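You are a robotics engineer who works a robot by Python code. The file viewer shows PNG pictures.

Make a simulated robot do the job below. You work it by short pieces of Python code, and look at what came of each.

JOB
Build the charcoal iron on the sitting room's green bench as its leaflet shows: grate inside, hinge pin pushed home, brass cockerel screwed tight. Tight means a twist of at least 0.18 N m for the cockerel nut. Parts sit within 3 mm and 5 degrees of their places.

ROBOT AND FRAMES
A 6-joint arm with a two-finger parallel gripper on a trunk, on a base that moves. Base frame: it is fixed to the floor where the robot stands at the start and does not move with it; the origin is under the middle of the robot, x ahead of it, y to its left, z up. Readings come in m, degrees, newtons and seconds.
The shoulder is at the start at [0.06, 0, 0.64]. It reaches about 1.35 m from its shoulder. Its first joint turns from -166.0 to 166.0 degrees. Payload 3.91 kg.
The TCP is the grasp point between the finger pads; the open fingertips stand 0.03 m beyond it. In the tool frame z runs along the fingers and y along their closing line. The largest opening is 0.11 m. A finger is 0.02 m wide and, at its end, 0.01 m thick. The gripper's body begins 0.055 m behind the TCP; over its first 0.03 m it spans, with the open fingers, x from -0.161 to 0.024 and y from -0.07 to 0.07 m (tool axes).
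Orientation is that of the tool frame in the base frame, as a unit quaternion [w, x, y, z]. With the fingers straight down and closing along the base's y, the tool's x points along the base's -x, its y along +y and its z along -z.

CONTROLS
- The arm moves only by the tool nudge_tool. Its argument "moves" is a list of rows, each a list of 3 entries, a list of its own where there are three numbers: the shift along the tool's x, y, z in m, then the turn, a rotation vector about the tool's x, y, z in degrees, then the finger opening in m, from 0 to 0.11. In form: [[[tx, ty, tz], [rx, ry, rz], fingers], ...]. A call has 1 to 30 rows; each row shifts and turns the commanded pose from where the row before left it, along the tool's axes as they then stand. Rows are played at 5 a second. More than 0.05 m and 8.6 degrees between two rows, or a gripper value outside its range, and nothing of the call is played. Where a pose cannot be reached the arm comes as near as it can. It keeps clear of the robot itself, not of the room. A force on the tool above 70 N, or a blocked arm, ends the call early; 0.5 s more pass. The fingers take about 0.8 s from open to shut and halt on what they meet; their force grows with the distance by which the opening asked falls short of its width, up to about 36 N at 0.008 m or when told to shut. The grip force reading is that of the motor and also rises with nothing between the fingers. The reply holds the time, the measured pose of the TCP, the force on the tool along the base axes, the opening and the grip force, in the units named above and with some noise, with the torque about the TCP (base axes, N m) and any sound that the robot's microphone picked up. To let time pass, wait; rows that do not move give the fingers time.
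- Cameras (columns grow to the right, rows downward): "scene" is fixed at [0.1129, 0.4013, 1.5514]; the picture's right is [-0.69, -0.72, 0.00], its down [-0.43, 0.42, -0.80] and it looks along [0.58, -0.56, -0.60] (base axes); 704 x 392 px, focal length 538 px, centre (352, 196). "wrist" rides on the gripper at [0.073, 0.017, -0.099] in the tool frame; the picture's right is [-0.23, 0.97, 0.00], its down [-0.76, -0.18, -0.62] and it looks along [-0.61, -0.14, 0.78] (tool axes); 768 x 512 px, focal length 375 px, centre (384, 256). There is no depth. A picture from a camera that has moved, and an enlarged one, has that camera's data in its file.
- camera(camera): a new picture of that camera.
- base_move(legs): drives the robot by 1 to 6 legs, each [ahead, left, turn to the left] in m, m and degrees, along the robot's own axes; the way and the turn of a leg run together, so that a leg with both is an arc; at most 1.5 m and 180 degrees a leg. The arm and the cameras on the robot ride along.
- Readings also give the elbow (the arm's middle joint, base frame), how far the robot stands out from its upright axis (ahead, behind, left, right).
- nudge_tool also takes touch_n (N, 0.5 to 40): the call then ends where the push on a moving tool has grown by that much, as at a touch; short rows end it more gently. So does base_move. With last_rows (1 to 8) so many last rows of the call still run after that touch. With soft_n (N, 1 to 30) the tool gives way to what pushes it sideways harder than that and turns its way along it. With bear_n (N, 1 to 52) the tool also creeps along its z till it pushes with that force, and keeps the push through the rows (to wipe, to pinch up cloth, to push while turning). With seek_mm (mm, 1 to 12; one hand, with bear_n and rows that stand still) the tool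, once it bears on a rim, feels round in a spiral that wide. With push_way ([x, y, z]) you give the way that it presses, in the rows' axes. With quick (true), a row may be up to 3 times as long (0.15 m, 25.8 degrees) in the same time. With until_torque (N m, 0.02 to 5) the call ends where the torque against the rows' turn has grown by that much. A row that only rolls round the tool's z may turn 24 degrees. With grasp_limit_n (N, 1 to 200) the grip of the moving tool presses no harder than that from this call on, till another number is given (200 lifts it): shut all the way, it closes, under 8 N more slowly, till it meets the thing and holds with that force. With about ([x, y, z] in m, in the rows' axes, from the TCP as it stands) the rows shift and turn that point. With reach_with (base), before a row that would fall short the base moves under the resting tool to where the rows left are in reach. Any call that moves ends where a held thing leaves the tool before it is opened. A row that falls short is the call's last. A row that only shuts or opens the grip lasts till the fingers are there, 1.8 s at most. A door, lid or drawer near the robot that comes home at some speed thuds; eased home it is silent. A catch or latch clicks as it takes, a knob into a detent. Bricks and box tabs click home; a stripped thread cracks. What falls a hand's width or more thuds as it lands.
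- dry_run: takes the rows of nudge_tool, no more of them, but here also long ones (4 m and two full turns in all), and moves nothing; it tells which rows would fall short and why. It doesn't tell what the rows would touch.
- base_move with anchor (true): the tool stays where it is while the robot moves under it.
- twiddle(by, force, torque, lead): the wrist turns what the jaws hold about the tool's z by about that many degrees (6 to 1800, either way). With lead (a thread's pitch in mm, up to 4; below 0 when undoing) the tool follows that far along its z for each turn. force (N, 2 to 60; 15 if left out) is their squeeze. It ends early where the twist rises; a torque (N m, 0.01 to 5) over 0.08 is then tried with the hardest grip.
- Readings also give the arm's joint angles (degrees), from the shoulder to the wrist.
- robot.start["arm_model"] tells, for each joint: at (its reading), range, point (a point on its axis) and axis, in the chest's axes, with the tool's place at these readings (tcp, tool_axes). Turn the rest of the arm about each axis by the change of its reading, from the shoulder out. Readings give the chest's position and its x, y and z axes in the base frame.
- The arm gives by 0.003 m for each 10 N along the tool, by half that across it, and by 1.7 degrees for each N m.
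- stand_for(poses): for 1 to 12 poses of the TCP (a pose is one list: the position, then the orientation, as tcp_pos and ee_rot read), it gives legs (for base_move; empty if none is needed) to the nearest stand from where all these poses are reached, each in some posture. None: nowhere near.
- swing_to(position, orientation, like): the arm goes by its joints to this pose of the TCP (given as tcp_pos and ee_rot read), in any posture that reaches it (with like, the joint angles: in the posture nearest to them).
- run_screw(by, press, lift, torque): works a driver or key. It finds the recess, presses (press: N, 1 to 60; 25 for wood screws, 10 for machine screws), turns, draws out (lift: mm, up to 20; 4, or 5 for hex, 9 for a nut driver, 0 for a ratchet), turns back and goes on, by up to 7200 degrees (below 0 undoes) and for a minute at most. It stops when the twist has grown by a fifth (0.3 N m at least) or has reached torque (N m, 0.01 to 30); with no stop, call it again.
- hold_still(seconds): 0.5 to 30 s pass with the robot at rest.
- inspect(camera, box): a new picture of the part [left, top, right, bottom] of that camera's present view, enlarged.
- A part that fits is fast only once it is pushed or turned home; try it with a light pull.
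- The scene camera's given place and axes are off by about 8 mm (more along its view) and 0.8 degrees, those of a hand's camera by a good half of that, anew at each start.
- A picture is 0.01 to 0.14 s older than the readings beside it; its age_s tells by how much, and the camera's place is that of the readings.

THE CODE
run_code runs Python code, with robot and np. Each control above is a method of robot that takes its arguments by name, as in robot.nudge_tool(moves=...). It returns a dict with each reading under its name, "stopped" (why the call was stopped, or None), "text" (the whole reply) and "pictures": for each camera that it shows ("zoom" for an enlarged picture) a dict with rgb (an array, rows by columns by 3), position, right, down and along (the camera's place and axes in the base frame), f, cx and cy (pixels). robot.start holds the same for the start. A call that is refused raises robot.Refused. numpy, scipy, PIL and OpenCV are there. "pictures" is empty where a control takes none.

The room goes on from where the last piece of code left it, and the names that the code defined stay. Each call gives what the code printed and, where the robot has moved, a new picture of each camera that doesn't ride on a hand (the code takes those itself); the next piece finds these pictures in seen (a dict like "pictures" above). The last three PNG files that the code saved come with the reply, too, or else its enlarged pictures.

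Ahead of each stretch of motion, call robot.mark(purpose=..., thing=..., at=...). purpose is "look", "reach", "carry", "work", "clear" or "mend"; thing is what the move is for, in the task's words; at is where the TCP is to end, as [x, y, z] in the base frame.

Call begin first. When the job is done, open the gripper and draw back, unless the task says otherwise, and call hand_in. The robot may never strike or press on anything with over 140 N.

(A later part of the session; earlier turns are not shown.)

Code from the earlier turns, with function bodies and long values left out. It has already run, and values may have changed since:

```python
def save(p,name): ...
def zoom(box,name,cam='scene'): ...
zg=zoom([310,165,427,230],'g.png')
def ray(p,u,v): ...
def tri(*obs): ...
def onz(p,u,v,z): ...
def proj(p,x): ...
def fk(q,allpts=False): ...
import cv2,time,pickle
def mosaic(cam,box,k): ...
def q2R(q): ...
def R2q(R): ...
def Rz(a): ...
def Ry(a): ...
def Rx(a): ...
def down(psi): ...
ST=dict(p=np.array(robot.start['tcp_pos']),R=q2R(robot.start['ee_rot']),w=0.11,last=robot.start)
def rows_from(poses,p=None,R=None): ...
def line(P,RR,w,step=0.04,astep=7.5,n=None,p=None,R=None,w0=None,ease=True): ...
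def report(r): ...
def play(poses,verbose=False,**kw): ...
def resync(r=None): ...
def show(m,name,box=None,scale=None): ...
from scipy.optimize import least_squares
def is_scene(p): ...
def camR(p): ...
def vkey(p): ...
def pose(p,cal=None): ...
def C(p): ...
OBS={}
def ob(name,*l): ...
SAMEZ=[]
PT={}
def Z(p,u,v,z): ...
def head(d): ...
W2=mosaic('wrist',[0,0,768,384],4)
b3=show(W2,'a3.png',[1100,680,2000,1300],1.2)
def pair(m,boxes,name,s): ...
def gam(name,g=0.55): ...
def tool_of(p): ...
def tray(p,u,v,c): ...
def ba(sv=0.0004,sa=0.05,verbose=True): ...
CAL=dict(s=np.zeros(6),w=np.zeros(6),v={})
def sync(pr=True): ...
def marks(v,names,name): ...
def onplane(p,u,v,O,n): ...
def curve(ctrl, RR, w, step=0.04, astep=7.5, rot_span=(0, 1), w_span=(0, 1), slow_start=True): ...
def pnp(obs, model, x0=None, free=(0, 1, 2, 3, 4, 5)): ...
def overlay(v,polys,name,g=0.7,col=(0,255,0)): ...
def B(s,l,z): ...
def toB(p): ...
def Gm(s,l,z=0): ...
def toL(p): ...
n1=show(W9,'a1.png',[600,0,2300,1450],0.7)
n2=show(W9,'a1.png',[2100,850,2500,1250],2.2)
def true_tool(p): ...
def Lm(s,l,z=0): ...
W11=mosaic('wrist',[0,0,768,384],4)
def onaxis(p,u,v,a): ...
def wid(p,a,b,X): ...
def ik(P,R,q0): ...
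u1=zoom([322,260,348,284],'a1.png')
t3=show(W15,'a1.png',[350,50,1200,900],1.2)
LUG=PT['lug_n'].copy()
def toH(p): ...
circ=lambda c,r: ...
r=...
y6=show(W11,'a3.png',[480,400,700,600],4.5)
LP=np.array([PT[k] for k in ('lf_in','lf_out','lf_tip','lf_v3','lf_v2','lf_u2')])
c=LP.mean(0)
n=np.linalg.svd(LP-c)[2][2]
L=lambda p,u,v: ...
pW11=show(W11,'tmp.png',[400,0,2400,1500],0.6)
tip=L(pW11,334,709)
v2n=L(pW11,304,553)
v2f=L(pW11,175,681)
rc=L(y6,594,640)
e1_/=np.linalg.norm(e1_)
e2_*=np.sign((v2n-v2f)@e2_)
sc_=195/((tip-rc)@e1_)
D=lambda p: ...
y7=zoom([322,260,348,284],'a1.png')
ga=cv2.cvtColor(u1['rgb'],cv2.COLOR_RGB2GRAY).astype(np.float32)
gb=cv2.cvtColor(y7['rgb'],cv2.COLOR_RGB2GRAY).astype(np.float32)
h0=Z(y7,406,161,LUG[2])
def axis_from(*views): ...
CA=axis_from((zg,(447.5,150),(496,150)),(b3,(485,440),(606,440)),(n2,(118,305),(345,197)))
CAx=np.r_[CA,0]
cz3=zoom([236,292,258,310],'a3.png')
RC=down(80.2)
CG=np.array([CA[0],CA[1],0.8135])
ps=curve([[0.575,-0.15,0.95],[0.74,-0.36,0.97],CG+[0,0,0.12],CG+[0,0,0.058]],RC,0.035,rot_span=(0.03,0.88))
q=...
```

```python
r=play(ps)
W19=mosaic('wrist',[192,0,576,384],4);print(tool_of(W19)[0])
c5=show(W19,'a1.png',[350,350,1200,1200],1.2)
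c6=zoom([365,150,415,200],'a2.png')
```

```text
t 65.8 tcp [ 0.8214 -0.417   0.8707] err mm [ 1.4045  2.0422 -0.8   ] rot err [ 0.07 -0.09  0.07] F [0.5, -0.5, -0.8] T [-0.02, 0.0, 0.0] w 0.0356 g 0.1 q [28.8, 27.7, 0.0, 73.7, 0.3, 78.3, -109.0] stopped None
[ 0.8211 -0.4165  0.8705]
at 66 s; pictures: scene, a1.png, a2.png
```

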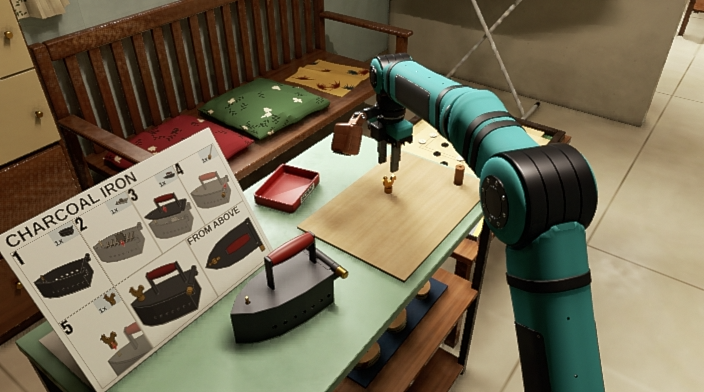

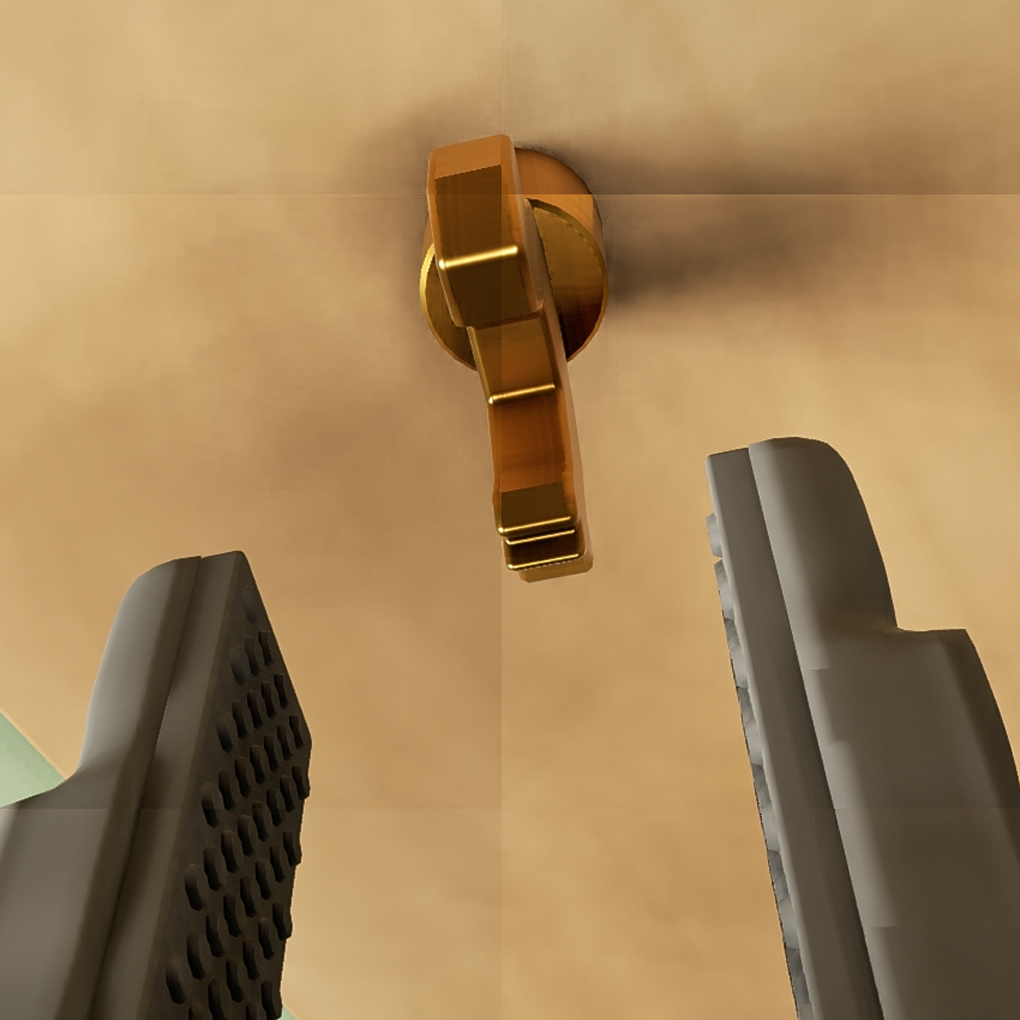

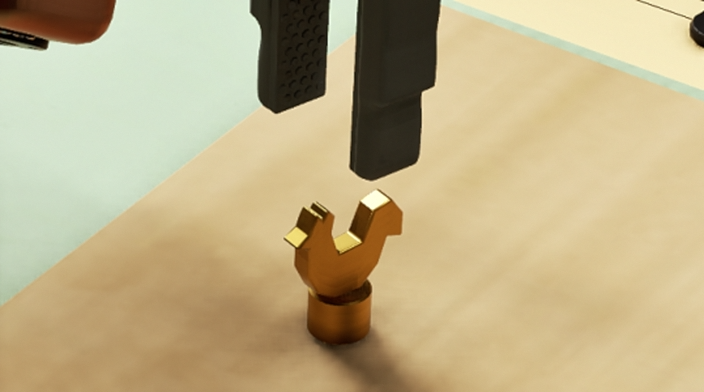

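```python
P19,R19=tool_of(W19)
bc=Z(c5,514,287,0.7805);print(bc,'in tool',R19.T@(bc-P19)*1000,'dia',wid(c5,(419,292),(609,281),bc))
tl=Z(c5,487,291,0.8099);bk=Z(c5,541,528,0.8155);print('tail',tl,'comb',bk,head(bk-tl))
d=R19.T@(bc-P19)
P=ST['p']+RC@np.array([d[0],d[1],d[2]-0.0335])
r=play(line(P,RC,0.020,step=0.018))
W20=mosaic('wrist',[192,0,576,384],4);print(tool_of(W20)[0])
c7=show(W20,'a1.png',[350,550,1200,1400],1.2)
c8=zoom([365,160,415,200],'a2.png')
```

```text
[ 0.8187 -0.4172  0.7805] in tool [ 1.4464  2.3404 90.0178] dia 20.301435455084476
tail [ 0.8167 -0.4292  0.8099] comb [ 0.8202 -0.4078  0.8155] 80.82344453631222
t 67.8 tcp [ 0.8175 -0.4187  0.813 ] err mm [ 0.057   1.3692 -1.9822] rot err [ 0.15 -0.18 -0.18] F [-0.3, -0.2, 0.2] T [-0.01, 0.01, 0.01] w 0.0201 g 0.1 q [29.0, 28.4, 0.0, 78.5, 0.3, 72.7, -109.2] stopped None
[ 0.8177 -0.4181  0.8135]
at 68 s; pictures: scene, a1.png, a2.png
```

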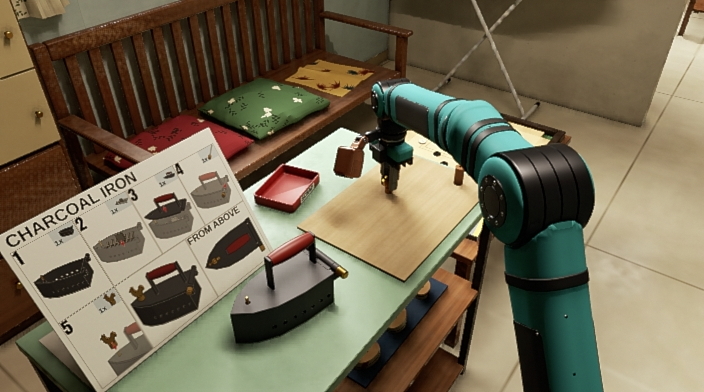

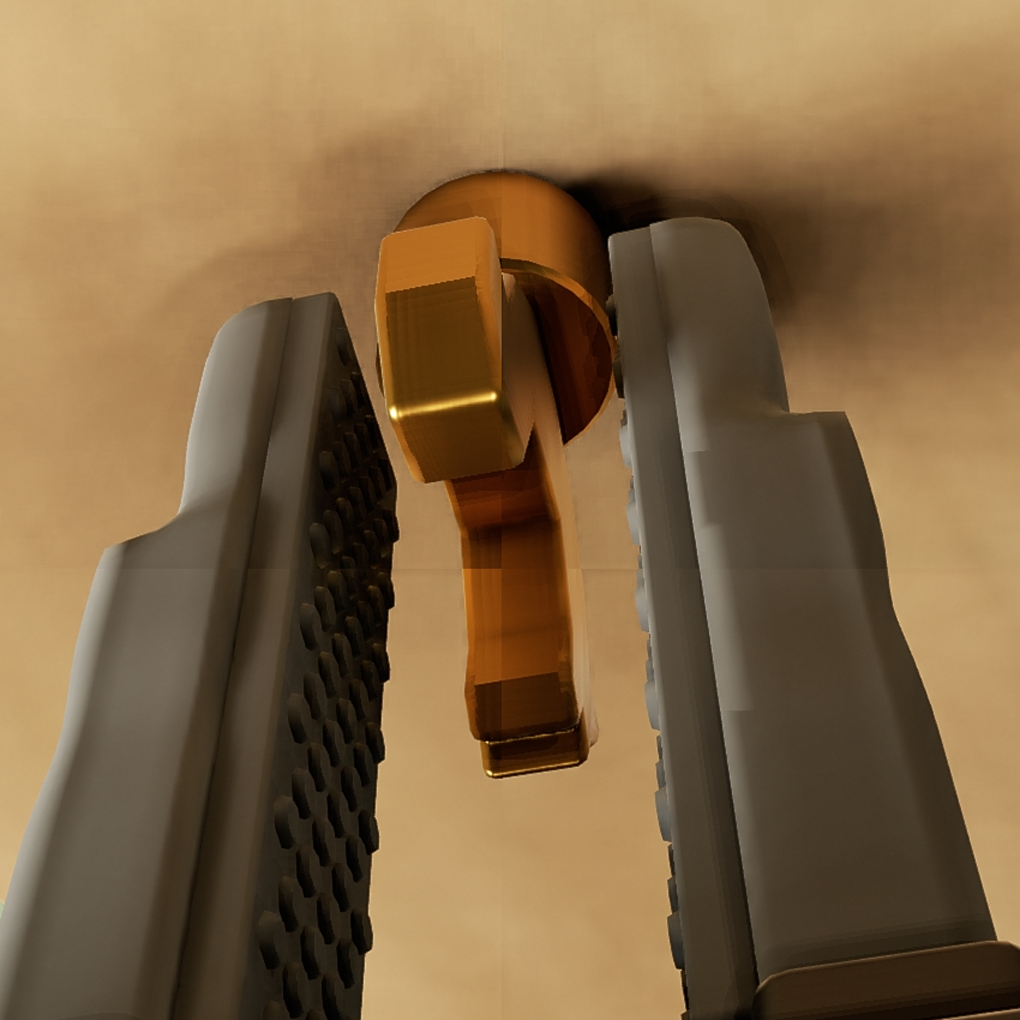

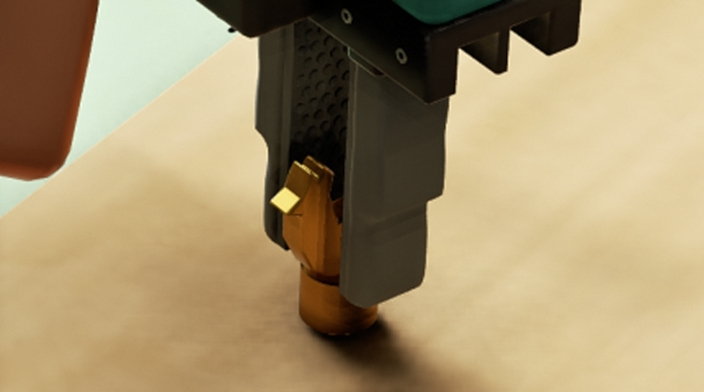

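```python
def fitc(p,uvs,z,r=None):
    Q=[]
    for uv in uvs:
        o,d=tray(p,*uv,CAL['w']);Q.append((o+d*(z-o[2])/d[2])[:2])
    Q=np.array(Q);s=least_squares(lambda x:np.linalg.norm(Q-x[:2],axis=1)-(x[2] if r is None else r),[0,0,.01],x_scale=.001)
    return s.x*1000,np.abs(s.fun).max()*1000
top=[(503,259),(560,275),(603,313),(619,355),(605,405),(565,443),(376,365)]
for z in (0.031,0.033,0.035): print(z,fitc(c7,top,z))
print('bottom',fitc(c7,[(398,228),(440,187),(500,169),(555,186),(595,222)],0.0475,0.01))
print('scene: fingertip z',[Z(c8,*uv,0.7835) for uv in ((360,306),)], 'base', onaxis(c8,339,318,np.r_[CA,0]))
for uv,z in (((468,447),0.0036),((533,748),-0.002)):
    o,d=tray(c7,*uv,CAL['w']);print((o+d*(z-o[2])/d[2])*1000)
```

```text
0.031 (array([-0.8549, -0.2763,  9.8393]), np.float64(0.20271075622624313))
0.033 (array([-2.0796, -0.5453,  9.9955]), np.float64(0.20593022966144436))
0.035 (array([-3.3043, -0.8143, 10.1518]), np.float64(0.20914902403697427))
bottom (array([-1.6682, -0.2665, 10.    ]), np.float64(0.21616342153718027))
scene: fingertip z [array([ 0.8013, -0.4065,  0.7835])] base (array([ 0.8193, -0.4196,  0.764 ]), np.float64(0.9203554859027108), np.float64(1.3394403530317203))
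[10.1109  0.1358  3.6   ]
[-12.6763  -0.3988  -2.    ]
at 68 s; pictures: none, as the robot has not moved
```

```python
P=ST['p']+RC@np.array([-0.0018,-0.0003,0])
r=play([(P,RC,0.016),(P,RC,0.011),(P,RC,0.0),(P,RC,0.0)])
W21=mosaic('wrist',[192,0,576,384],4);print(tool_of(W21)[0])
c9=show(W21,'a1.png',[350,550,1200,1400],1.2)
c10=zoom([365,160,415,200],'a2.png')
```

```text
t 68.7 tcp [ 0.817  -0.4171  0.8146] err mm [-1.045   1.2465 -0.3822] rot err [ 0.24 -0.1  -0.18] F [1.3, -0.8, 1.2] T [-0.02, -0.02, 0.03] w 0.0072 g 36.2 q [28.9, 28.4, 0.0, 78.5, 0.3, 72.9, -109.1] stopped None
[ 0.8186 -0.4154  0.8138]
at 69 s; pictures: scene, a1.png, a2.png
```

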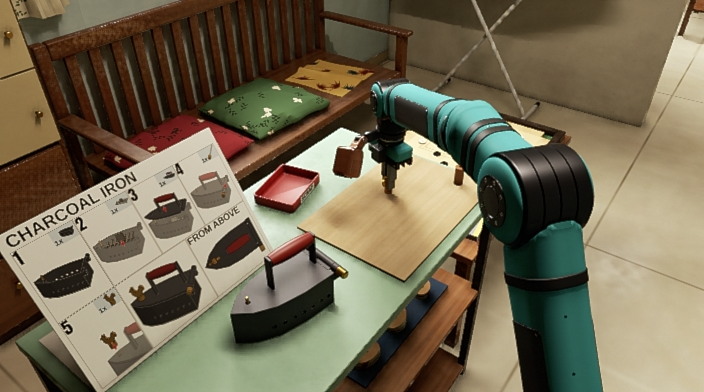

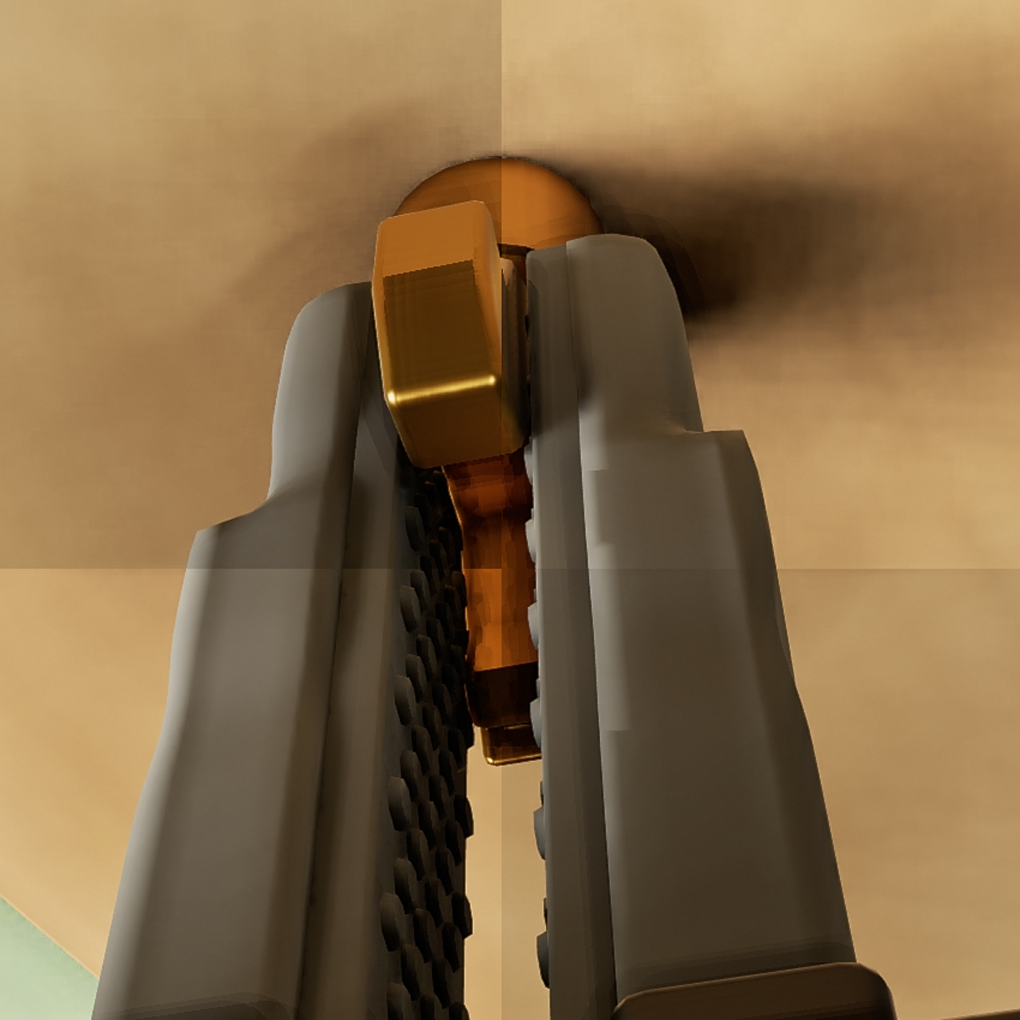

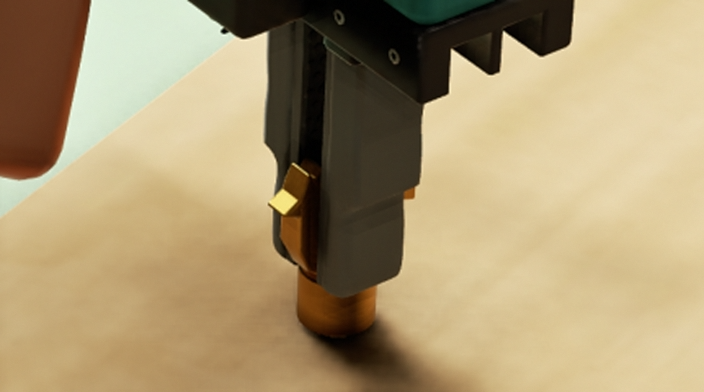

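```python
print('bottom',fitc(c9,[(396,214),(440,173),(500,156),(555,173),(594,209)],0.0475,0.01))
STUD=Z(cz3,346,137,0.8530);print('stud',STUD)
robot.mark(purpose='carry',thing='brass cockerel',at=[float(STUD[0]),float(STUD[1]),0.898])
ST['p']=np.array([0.8178,-0.4165,0.814]);S=ST['p'].copy()
HV=np.array([STUD[0],STUD[1],0.928]);RS=down(88)
ps=curve([S+[0,0,0.12],[0.80,-0.30,1.01],[0.72,0.0,1.04],HV+[0,0.0,0.10],HV],RS,0.0,rot_span=(0.2,0.8))
for P_,R_,w in ps: print(P_.round(3),end=' ')
assert all(P_[2]-0.0475>0.93 for P_,_,_ in ps if -0.1<P_[1]<0.055)
r=play(ps)
W22=mosaic('wrist',[192,0,576,384],4);print(tool_of(W22)[0])
c11=show(W22,'a1.png',[200,150,1400,1300],0.85);gam('a1.png',0.8)
c12=zoom([222,258,280,318],'a2.png');gam('a2.png',0.8)
```

```text
bottom (array([-0.4194, -0.1263, 10.    ]), np.float64(0.1788436600244983))
stud [0.7031 0.0789 0.853 ]
[ 0.818 -0.415  0.833] [ 0.816 -0.405  0.869] [ 0.812 -0.384  0.9  ] [ 0.806 -0.357  0.925] [ 0.799 -0.326  0.946] [ 0.792 -0.292  0.962] [ 0.784 -0.258  0.976] [ 0.776 -0.223  0.987] [ 0.767 -0.187  0.996] [ 0.759 -0.151  1.003] [ 0.75  -0.115  1.008] [ 0.741 -0.078  1.011] [ 0.732 -0.041  1.011] [ 0.723 -0.005  1.009] [0.714 0.031 1.   ] [0.707 0.062 0.98 ] [0.703 0.078 0.947] [0.703 0.079 0.928] t 73.5 tcp [0.7059 0.0765 0.9296] err mm [ 2.8371 -2.4456  1.6   ] rot err [ 0.24  0.08 -0.27] F [-0.3, 0.0, -2.1] T [-0.03, -0.02, 0.05] w 0.0072 g 36.0 q [-6.8, 5.6, 0.0, 98.4, 0.2, 75.9, -80.9] stopped None
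[0.705  0.0774 0.9302]
at 74 s; pictures: scene, a1.png, a2.png
```

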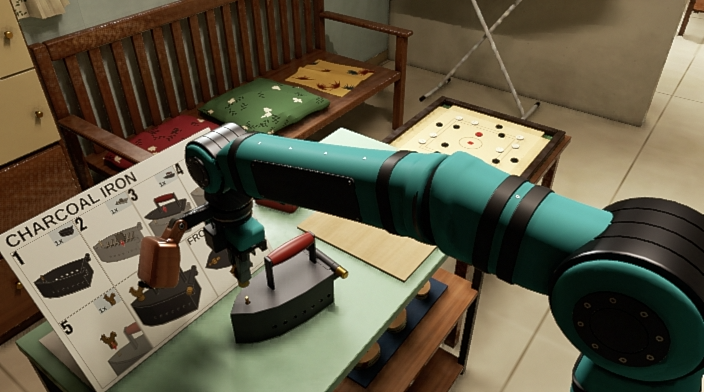

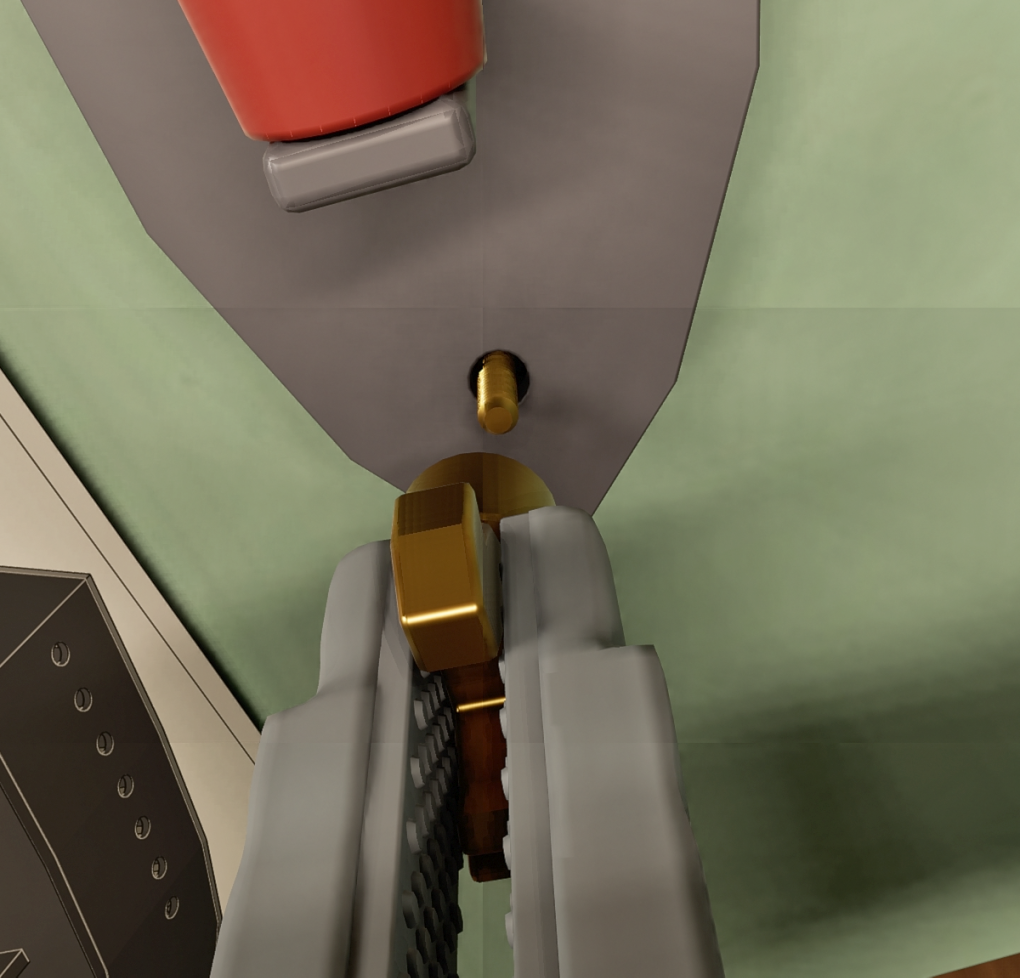

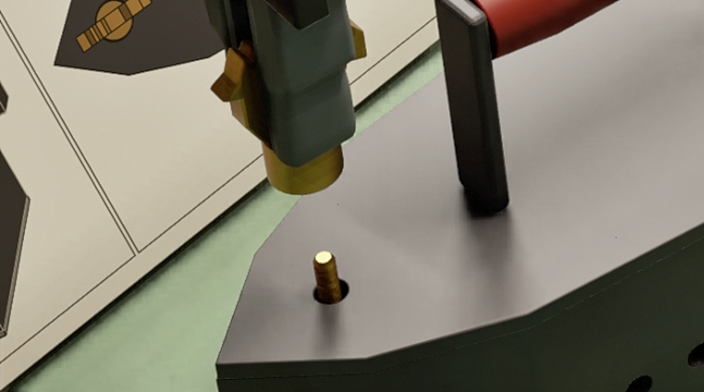

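```python
ob('stud',(cz3,346,137),(c12,323,257),(c11,499,417))
ob('K_hole',(cz3,365,221),(c11,499,378))
ob('K_v3n',(c12,368,357),(c11,677,380)) ; OBS.pop('K_v3n')
ob('K_v2n',(c12,529,314),(c11,677,380))
ob('K_v3f',(c12,254,257),(c11,351,459))
ob('K_v3n',(c12,368,357),(c11,593,516))
ba(sv=0.0008,sa=0.1,verbose=['stud','K_'])
```

```text
cost 7528.0 dof 170 finger [ 0.0119  0.4838 -0.4204  0.7379]
scene [-15.9  11.9  -4.8] [0.81 1.07 0.2 ] wrist [-1.7 -5.9 -2.8] [-0.2   0.69 -0.38] sd [0.2 0.6 0.7] [0.1  0.08 0.07]
  view [ 0.303 -0.419  1.168] [-0.66 -0.47  1.08] [ 0.041 -0.003 -0.191]
  view [ 0.388 -0.065  0.882] [0.04 2.1  0.51] [ 0.055 -0.038  0.151]
  view [ 0.576 -0.303  1.102] [ 0.7  -0.82  0.  ] [-0.012  0.023 -0.122]
  view [ 0.679 -0.093  1.031] [ 2.16  4.63 -3.13] [0.019 0.152 0.067]
  view [ 0.681 -0.096  1.043] [ 1.93  4.98 -2.57] [0.062 0.146 0.118]
  view [0.685 0.005 1.029] [ -2.05 -13.44   9.23] [-0.242 -0.616  0.726]
  view [ 0.69  -0.255  1.005] [ 0.37  0.01 -0.33] [-0.156  0.061 -0.194]
  view [ 0.701 -0.526  1.017] [-0.32  0.05 -0.03] [ 0.01   0.038 -0.034]
  view [ 0.703 -0.492  1.045] [-0.8   0.05  0.19] [-0.03   0.077 -0.007]
  view [0.714 0.033 1.018] [-0.8   0.95 -2.12] [ 0.093  0.04  -0.228]
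  view [0.719 0.066 1.01 ] [-0.73  1.16 -1.05] [0.116 0.081 0.009]
  view [ 0.821 -0.232  1.008] [ 0.06 -0.27 -0.31] [ 0.103 -0.098  0.025]
  view [ 0.824 -0.234  0.916] [ 0.    0.77 -1.33] [-0.115 -0.07  -0.156]
lid_hole [ 0.7122 -0.4263  0.7777] sd [0.4 0.5 1. ] res [0.6  0.99 0.24 0.25]
lid_tip [ 0.7202 -0.4617  0.7789] sd [0.5 0.6 1.1] res [0.93 0.43 0.14 0.15]
board_c [ 0.652  -0.6301  0.7686] sd [0.6 0.8 1.3] res [1.1  0.89 0.15 0.13]
g_sp7a [ 0.8244 -0.3496  0.7801] sd [0.5 0.5 1. ] res [1.08 0.45]
post_r [ 0.6755 -0.2801  0.85  ] sd [0.4 0.4 0.9] res [0.1  0.13 1.84 0.25]
in_rn [ 0.6525 -0.0689  0.8343] sd [0.5 0.5 1. ] res [0.35 1.02]
lf_in [ 0.8378 -0.0667  0.7701] sd [1.  0.6 1.5] res [0.95 0.15 0.15 0.07]
lf_tip [0.8462 0.0807 0.8237] sd [0.9 0.7 1.1] res [1.08 0.31 0.2 ]
H_hf [ 0.6645 -0.0738  0.8726] sd [0.5 0.5 1.1] res [1.26 0.13]
H_hn [ 0.7373 -0.0759  0.8727] sd [0.6 0.5 1.1] res [1.04 0.13]
J_hf [ 0.6624 -0.0713  0.8595] sd [0.5 0.5 1.1] res [1.41 0.15]
J_hn [ 0.7356 -0.0733  0.8589] sd [0.6 0.5 1.2] res [1.12 0.15]
c_tail [ 0.8185 -0.4317  0.8101] sd [0.5 0.8 1.1] res [1.02 0.31 0.26]
stud [0.7065 0.0753 0.8391] sd [0.8 0.6 1.3] res [7.21 7.3  4.47]
K_hole [0.705  0.0735 0.825 ] sd [0.8 0.6 1.4] res [8.98 2.95]
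K_v2n [0.6705 0.0656 0.8475] sd [0.7 0.6 1.3] res [19.61  5.08]
K_v3f [0.7346 0.0822 0.823 ] sd [0.9 0.6 1.4] res [5.82 2.1 ]
K_v3n [0.689  0.0931 0.8362] sd [0.7 0.6 1.3] res [9.58 3.36]
at 74 s; pictures: none, as the robot has not moved
```

```python
OBS['K_v2n']=[(c12,529,314),(c11,759,64)];OBS['K_v3n']=[(c12,368,357),(c11,677,380)]
CAL=dict(s=np.zeros(6),w=np.zeros(6),v={})
ba(sv=0.0008,sa=0.1,verbose=['stud','K_'])
P22,R22=true_tool(W22);STUD=PT['stud'].copy()
NB_=np.array([-0.0004,-0.0001,0.0475])
nb=P22+R22@NB_;print('nut bottom',nb,'offset to stud mm',(nb-STUD)*1000)
# the same from the scene: bottom rim of the nut
def fitw(p,uvs,z,r):
    Q=np.array([Z(p,*uv,z)[:2] for uv in uvs]);s=least_squares(lambda x:np.linalg.norm(Q-x,axis=1)-r,Q.mean(0)+[0.005,-0.003],x_scale=.001);return s.x,np.abs(s.fun).max()*1000
cb,e=fitw(c12,[(268,179),(280,190),(301,195),(325,189),(340,176)],nb[2],0.010);print(cb,e,(cb-STUD[:2])*1000)
print('tool z',R22[:,2])
```

```text
cost 161.5 dof 170 finger [-0.3802 -0.1654 -0.649  -0.1477]
scene [2.  6.6 0.3] [0.6  0.29 0.54] wrist [-1.2 -5.   1.3] [-0.03  0.54 -0.14] sd [0.2 0.6 0.7] [0.1  0.08 0.07]
  view [ 0.303 -0.419  1.168] [-0.26 -0.15  0.78] [ 0.012 -0.041 -0.037]
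  view [ 0.388 -0.065  0.882] [-0.04 -0.19  0.18] [-0.002 -0.011 -0.014]
  view [ 0.576 -0.303  1.102] [ 0.53 -0.77 -0.56] [ 0.031 -0.02   0.011]
  view [ 0.679 -0.093  1.031] [ 0.42 -0.21  0.13] [-0.03  -0.005 -0.001]
  view [ 0.681 -0.096  1.043] [0.08 0.09 0.59] [ 0.018 -0.033  0.068]
  view [0.685 0.005 1.029] [0.59 0.53 0.25] [ 0.027 -0.025 -0.009]
  view [ 0.69  -0.255  1.005] [0.72 0.54 0.36] [-0.086  0.062  0.011]
  view [ 0.701 -0.526  1.017] [-0.17  0.12 -0.26] [ 0.024  0.008 -0.025]
  view [ 0.703 -0.492  1.045] [-0.69 -0.1  -0.02] [-0.002  0.032 -0.002]
  view [0.714 0.033 1.018] [-0.33 -1.08 -1.03] [ 0.044  0.018 -0.038]
  view [0.719 0.066 1.01 ] [ 0.08  0.49 -0.24] [0.041 0.003 0.018]
  view [ 0.821 -0.232  1.008] [-0.33 -0.32  0.02] [ 0.134 -0.027  0.124]
  view [ 0.824 -0.234  0.916] [-0.53  1.03 -0.11] [-0.101 -0.019 -0.078]
g_sp7a [ 0.8239 -0.3509  0.78  ] sd [0.5 0.5 1. ] res [0.95 0.39]
stud [0.7028 0.0786 0.8527] sd [0.7 0.6 1.2] res [0.14 0.24 0.09]
K_hole [0.7025 0.0782 0.8396] sd [0.8 0.6 1.3] res [0.1  0.03]
K_v2n [0.6588 0.0457 0.8396] sd [0.7 0.6 1.3] res [0. 0.]
K_v3f [0.7286 0.0854 0.8385] sd [0.8 0.6 1.3] res [0.19 0.05]
K_v3n [0.6764 0.0853 0.8402] sd [0.7 0.6 1.3] res [0.1  0.03]
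nut bottom [0.7058 0.0785 0.883 ] offset to stud mm [ 2.9525 -0.118  30.2439]
[0.7064 0.0774] 0.16785024456139608 [ 3.5266 -1.219 ]
tool z [-0.0002  0.0016 -1.    ]
at 74 s; pictures: none, as the robot has not moved
```

```python
P=ST['p']+[-0.0030,0.0006,0]
r=play([(P-[0,0,d],RS,0.0) for d in (0.007,0.017,0.024,0.027)])
W23=mosaic('wrist',[192,0,576,384],4);print(tool_of(W23)[0])
c13=show(W23,'a1.png',[200,150,1400,1300],0.85);gam('a1.png',0.8)
c14=zoom([230,278,266,312],'a2.png');gam('a2.png',0.8)
```

```text
t 74.7 tcp [0.7007 0.0762 0.9029] err mm [ 0.6371 -3.3456  1.9   ] rot err [ 0.24  0.08 -0.27] F [-0.7, -0.4, -0.4] T [0.0, 0.03, 0.02] w 0.0072 g 36.0 q [-6.9, 5.6, 0.0, 101.1, 0.2, 73.0, -80.9] stopped None
[0.701  0.0776 0.9026]
at 75 s; pictures: scene, a1.png, a2.png
```

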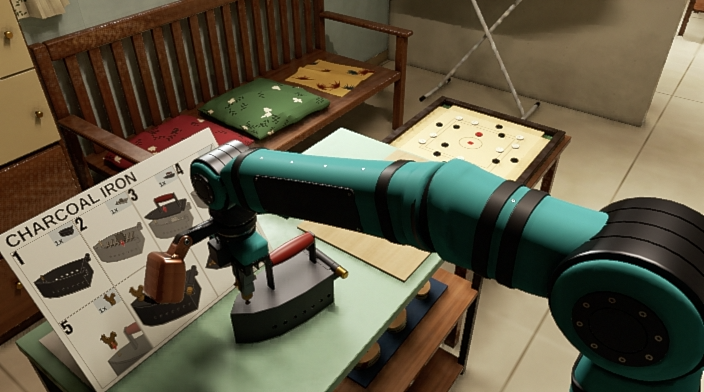

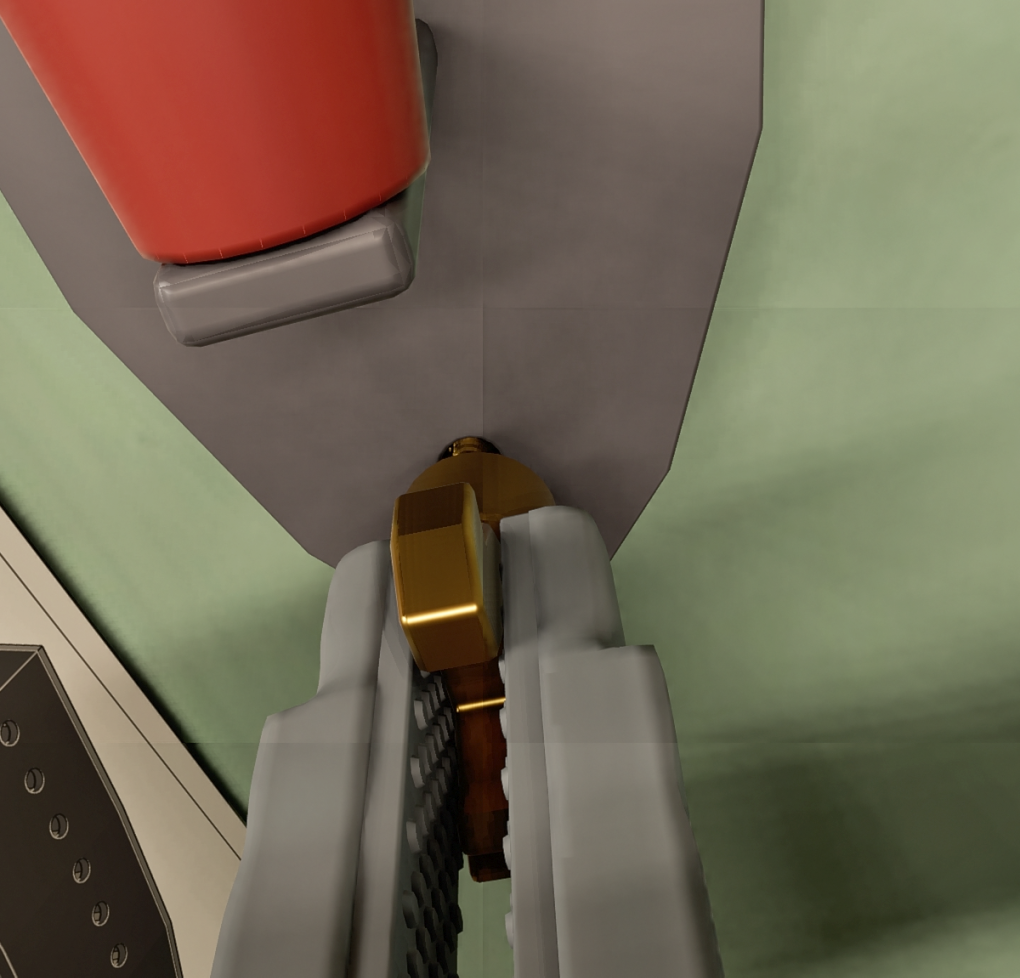

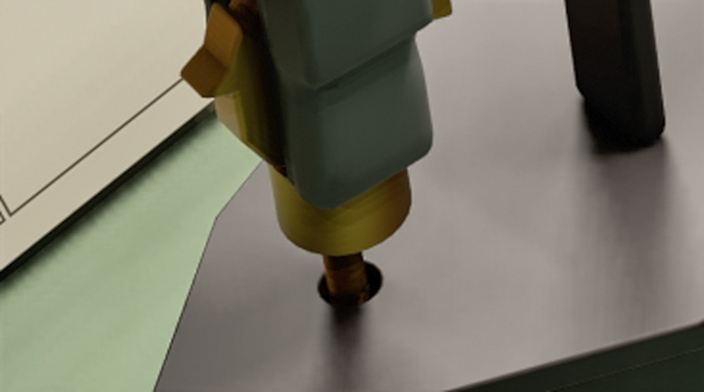

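```python
ob('K_v2n',(c13,762,127));ob('K_v3n',(c13,671,469));ob('K_v3f',(c13,309,552))
ob('K_v2f',(c11,147,233),(c13,73,310));ob('K_post',(c11,369,154),(c13,286,281))
SAMEZ.append(['K_v2n','K_v3n','K_v3f','K_v2f','K_hole'])
ba(sv=0.0008,sa=0.1,verbose=['stud','K_'])
P23,R23=true_tool(W23);STUD=PT['stud'].copy()
nb=P23+R23@NB_;print('nut bottom',nb,'offset to stud mm',(nb-STUD)*1000)
for dz in (0,0.001):
    cb,e=fitw(c14,[(277,218),(295,243),(335,255),(380,243),(407,214)],nb[2]+dz,0.010);print(cb,e,(cb-STUD[:2])*1000)
```

```text
cost 168.1 dof 183 finger [-0.3765 -0.1691 -0.6671 -0.1466]
scene [2.2 7.3 0.5] [0.64 0.29 0.55] wrist [-1.2 -5.   1.3] [-0.04  0.55 -0.15] sd [0.2 0.6 0.7] [0.1  0.08 0.07]
  view [ 0.303 -0.419  1.168] [-0.27 -0.16  0.76] [ 0.011 -0.039 -0.037]
  view [ 0.388 -0.065  0.882] [-0.05 -0.19  0.14] [-0.002 -0.008 -0.014]
  view [ 0.576 -0.303  1.102] [ 0.52 -0.76 -0.56] [ 0.034 -0.022  0.008]
  view [ 0.679 -0.093  1.031] [ 0.37 -0.24  0.1 ] [-0.033 -0.002  0.   ]
  view [ 0.681 -0.096  1.043] [0.04 0.06 0.55] [ 0.015 -0.03   0.068]
  view [0.681 0.005 1.001] [0.25 0.06 0.55] [ 0.014 -0.022  0.011]
  view [0.685 0.005 1.029] [ 0.58  0.58 -0.16] [ 0.023 -0.027 -0.   ]
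  view [ 0.69  -0.255  1.005] [0.71 0.55 0.37] [-0.087  0.059  0.007]
  view [ 0.701 -0.526  1.017] [-0.16  0.12 -0.26] [ 0.024  0.008 -0.025]
  view [ 0.703 -0.492  1.045] [-0.68 -0.12 -0.02] [-0.003  0.031 -0.001]
  view [0.714 0.033 1.018] [-0.37 -1.09 -1.05] [ 0.045  0.018 -0.04 ]
  view [0.719 0.066 1.01 ] [ 0.04  0.46 -0.24] [0.039 0.006 0.015]
  view [ 0.821 -0.232  1.008] [-0.35 -0.31  0.02] [ 0.134 -0.029  0.119]
  view [ 0.824 -0.234  0.916] [-0.54  1.02 -0.1 ] [-0.101 -0.021 -0.083]
g_sp7a [ 0.8239 -0.3509  0.7801] sd [0.5 0.5 1. ] res [0.95 0.39]
stud [0.7028 0.0785 0.8526] sd [0.6 0.5 1.1] res [0.15 0.24 0.09]
K_hole [0.7025 0.0782 0.8394] sd [0.6 0.5 1.1] res [0.13 0.03]
K_v2n [0.6589 0.0457 0.8394] sd [0.5 0.5 1.1] res [0.12 0.07 0.06]
K_v3f [0.7284 0.0851 0.8391] sd [0.6 0.5 1.1] res [0.54 0.09 0.05]
K_v3n [0.6764 0.0854 0.8396] sd [0.5 0.5 1.1] res [0.39 0.07 0.07]
K_v2f [0.7449 0.0446 0.8394] sd [0.7 0.5 1.1] res [0.05 0.04]
K_post [0.7017 0.0275 0.9097] sd [0.7 0.7 2.4] res [0. 0.]
nut bottom [0.7014 0.0782 0.8557] offset to stud mm [-1.3865 -0.2807  3.1305]
[0.7024 0.077 ] 0.17153119244072734 [-0.4244 -1.5068]
[0.7015 0.0775] 0.17136915070915804 [-1.2716 -1.0476]
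at 75 s; pictures: none, as the robot has not moved
```

```python
P=ST['p']+[0.0012,0.0008,0]
r=play([(P-[0,0,d],RS,0.0) for d in np.arange(0.001,0.0161,0.0015)],touch_n=4)
W24=mosaic('wrist',[192,0,576,384],4);print(tool_of(W24)[0])
c15=show(W24,'a1.png',[200,150,1400,1300],0.85);gam('a1.png',0.8)
c16=zoom([230,278,266,312],'a2.png');gam('a2.png',0.8)
```

```text
t 77.2 tcp [0.7027 0.0789 0.8919] err mm [ 1.4371 -1.4456  6.9   ] rot err [ 0.24 -0.09 -0.27] F [-0.2, -2.1, -0.4] T [-0.12, 0.02, -0.02] w 0.0072 g 36.2 q [-7.0, 5.9, 0.0, 102.0, 0.1, 71.7, -80.7] stopped stopped in row 10: the force on the tool changed by as much as was asked; the commanded pose now lies on the row's line, as far along as the tool got
clock: 77.2
tcp_pos: [0.7027, 0.0789, 0.8919]
ee_rot: [0.002, -0.693, 0.721, 0.001]
force: [-0.2, -2.1, -0.4]
wrist_torque: [-0.12, 0.02, -0.02]
width: 0.0072
grasp_force: 36.2
joint angles: [-7.0, 5.9, 0.0, 102.0, 0.1, 71.7, -80.7]
elbow: [0.1686, 0.0149, 1.2231]
joints allow a turn about the tool's z of: [250.0, -90.0]
robot x, y, heading: [-0.0026, -0.0013, 0.4]
stands out: [0.759, 0.305, 0.305, 0.305]
chest position: [0.0616, -0.0001, 0.6395]
chest axes: [[1.0, 0.0, -0.0038], [0.0, 1.0, -0.0002], [0.0038, 0.0002, 1.0]]
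stopped in row 10: the force on the tool changed by as much as was asked; the commanded pose now lies on the row's line, as far along as the tool got
[0.7023 0.08   0.891 ]
at 77 s; pictures: scene, a1.png, a2.png
```

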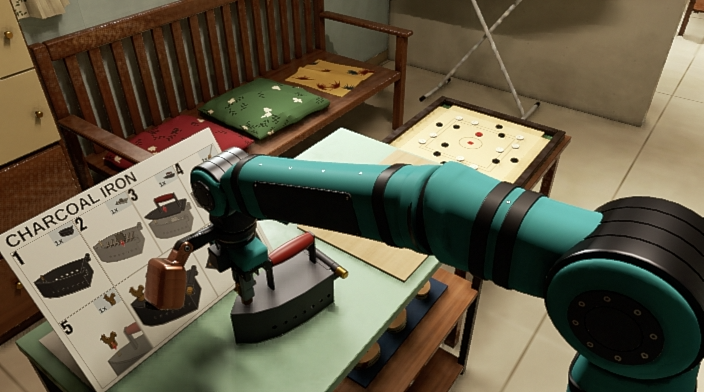

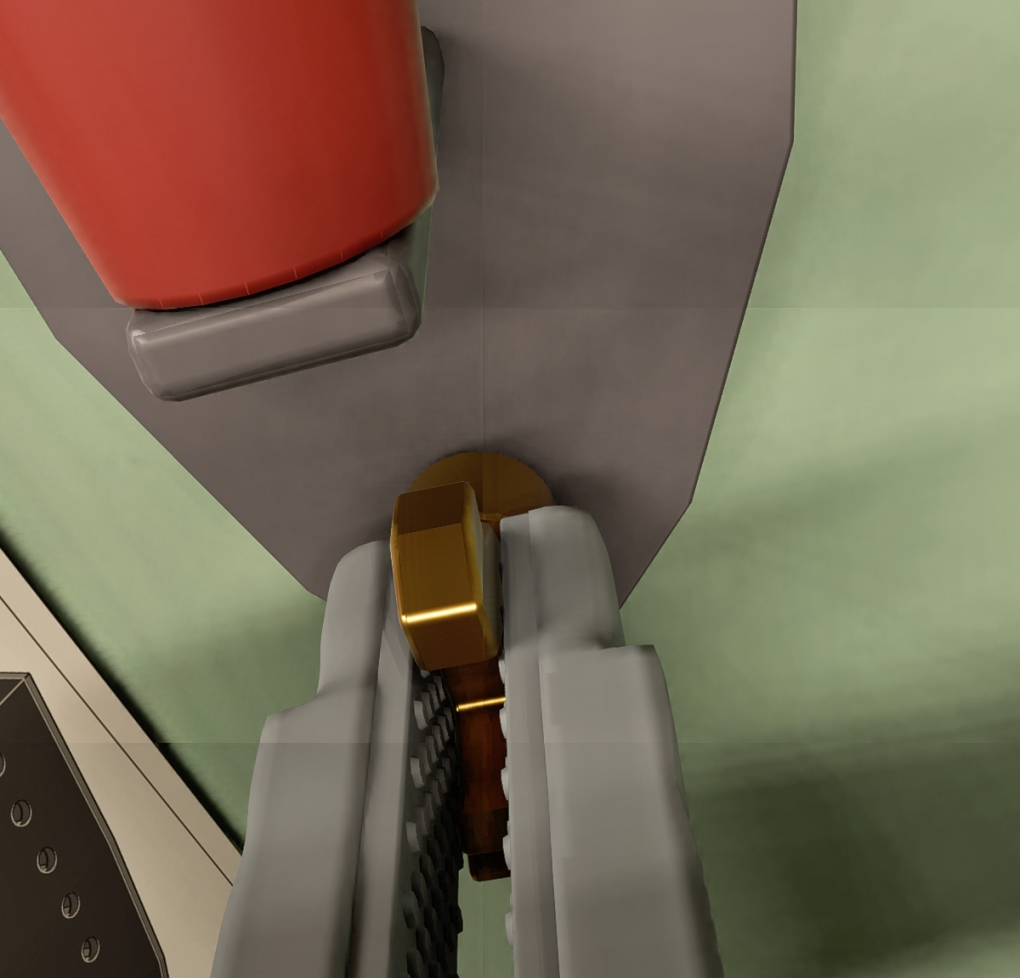

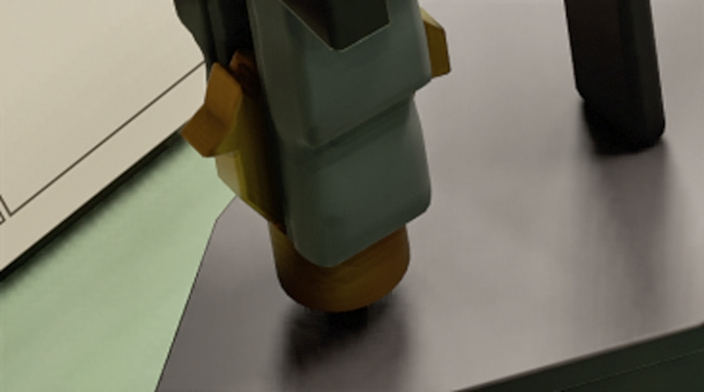

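```python
def roll(angles,w): return [[[0,0,0],[0,0,float(a_)],float(w if np.isscalar(w) else w[i])] for i,a_ in enumerate(angles)]
def rep2(r):
    R=q2R(r['ee_rot']);print('t',r['clock'],'tcp',r['tcp_pos'],'psi',round(head(-R[:,0]),1),'tilt',R[:2,2].round(4),'F',r['force'],'T',r['wrist_torque'],'w',r['width'],'g',r['grasp_force'],'q7',r['joint angles'][-1],'stopped',r['stopped'])
    extra=[l for l in r['text'].split('\n') if not any(l.startswith(k) for k in ('clock','tcp_pos','ee_rot','force','wrist_t','width','grasp_f','joint ang','elbow','robot x','stands','chest','joints allow','stopped'))]
    if extra: print(extra)
    ST['last']=r
rows=roll([8]+[16]*14+[8],0.0)
print(robot.dry_run(moves=rows)['text'])
def gap(name='a2.png'):
    p=zoom([230,278,266,312],name);gam(name,0.7);return p
```

```text
every row is in reach
at 77 s; pictures: scene
```

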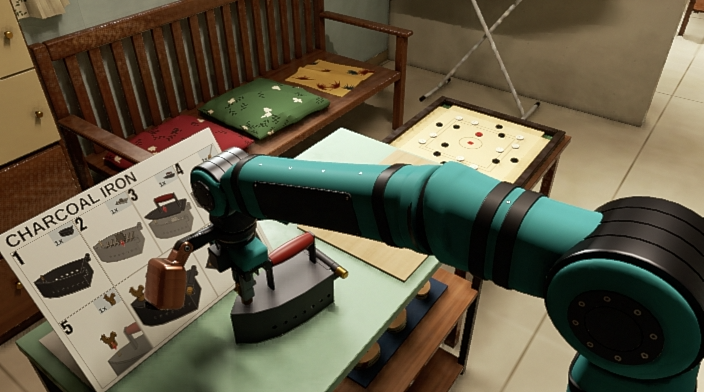

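```python
robot.mark(purpose='work',thing='brass cockerel',at=[0.7028,0.0786,0.887])
r=robot.nudge_tool(moves=rows,bear_n=4,until_torque=0.15);rep2(r)
g1=gap()
W25=mosaic('wrist',[192,0,576,384],4);print(tool_of(W25)[0])
c17=show(W25,'a1.png',[200,150,1400,1300],0.85);gam('a1.png',0.8)
```

```text
t 81.0 tcp [0.7008, 0.0783, 0.8916] psi -151.8 tilt [-0.0015 -0.0024] F [-4.8, -5.4, 4.3] T [-0.18, 0.34, 0.05] w 0.0072 g 36.2 q7 159.0 stopped None
[0.7017 0.0777 0.89  ]
at 81 s; pictures: scene, a2.png, a1.png
```

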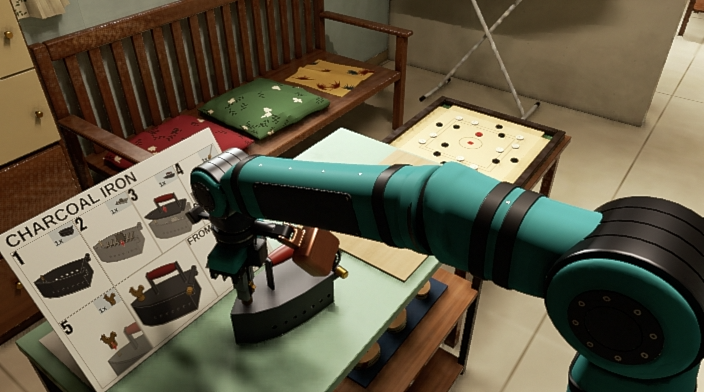

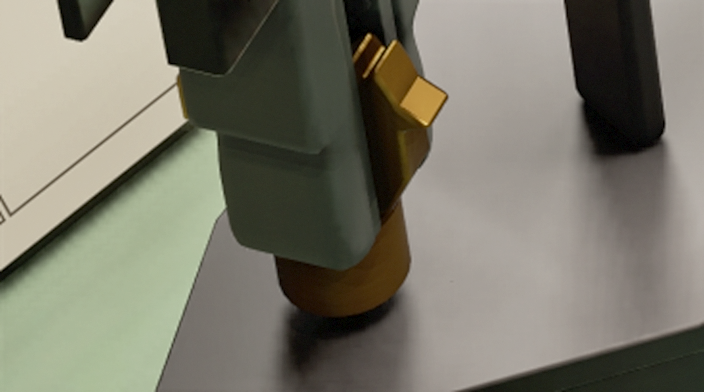

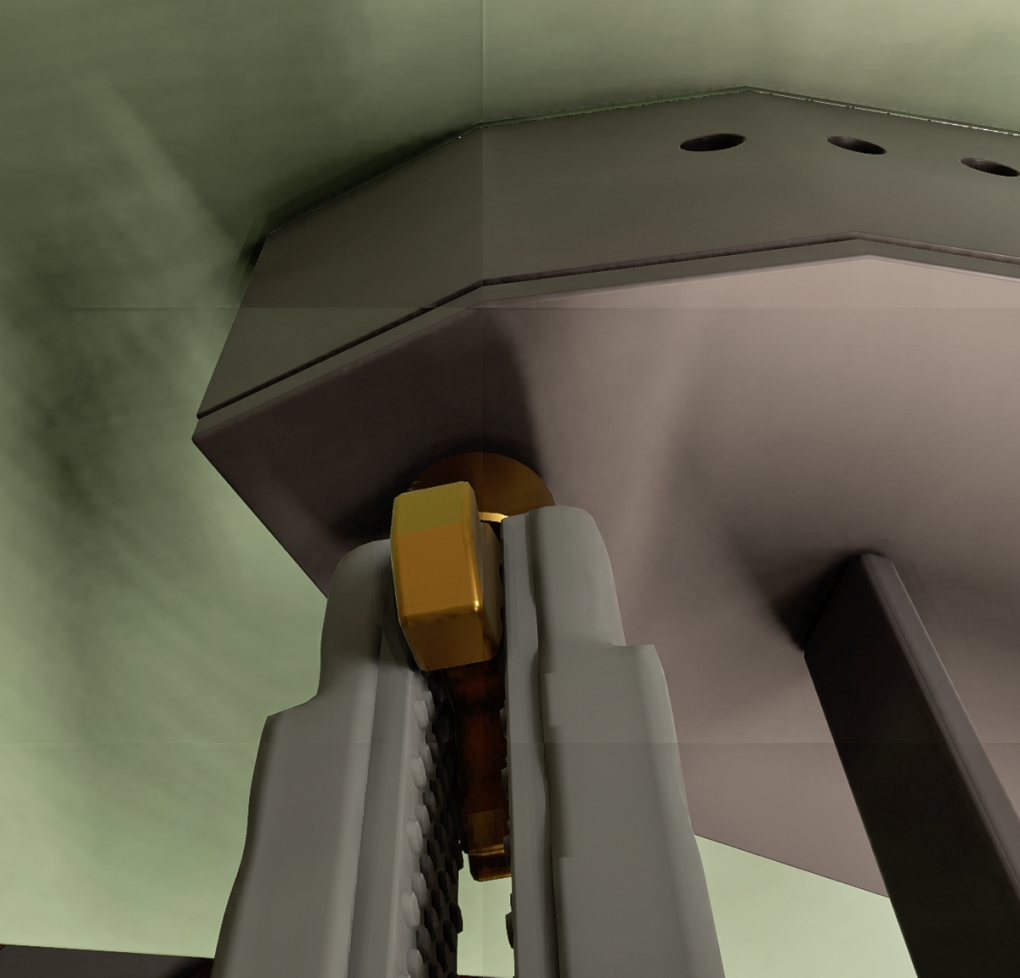

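```python
def rimz(p,uvs):
    s=least_squares(lambda z:np.array([np.linalg.norm(Z(p,*uv,z[0])[:2]-STUD[:2])-0.0100 for uv in uvs]),[0.843],x_scale=.001);return round((s.x[0]-0.8394)*1000,2)
print('gap before',rimz(c16,[(300,303),(338,312),(380,300)]),'after',rimz(g1,[(300,307),(340,317),(382,304)]))
def regrip(shift,back=180):
    R=q2R(ST['last']['ee_rot']);t=R.T@np.array(shift)
    n=int(np.ceil((back-24)/22));an=[-12]+[-(back-24)/n]*n+[-12]
    rows=[[[0,0,0],[0,0,0],0.049],[[float(x) for x in t],[0,0,-4],0.049]]+roll([an[0]+4]+an[1:],[0.049]*(n+1)+[0.04])+[[[0,0,0],[0,0,0],0.0]]
    rows[2][1][2]=-8.0
    r=robot.nudge_tool(moves=rows);rep2(r);return r
r=regrip([-0.0010,-0.0011,0.0006])
g2=gap()
c18=zoom([270,130,480,340],'a1.png','wrist');gam('a1.png',0.8)
```

```text
gap before 4.75 after 3.69
t 85.8 tcp [0.6995, 0.0775, 0.8898] psi 28.0 tilt [0.0073 0.0039] F [3.2, -0.7, 1.1] T [0.05, -0.1, -0.01] w 0.019 g 35.9 q7 -20.9 stopped None
at 86 s; pictures: scene, a2.png, a1.png
```

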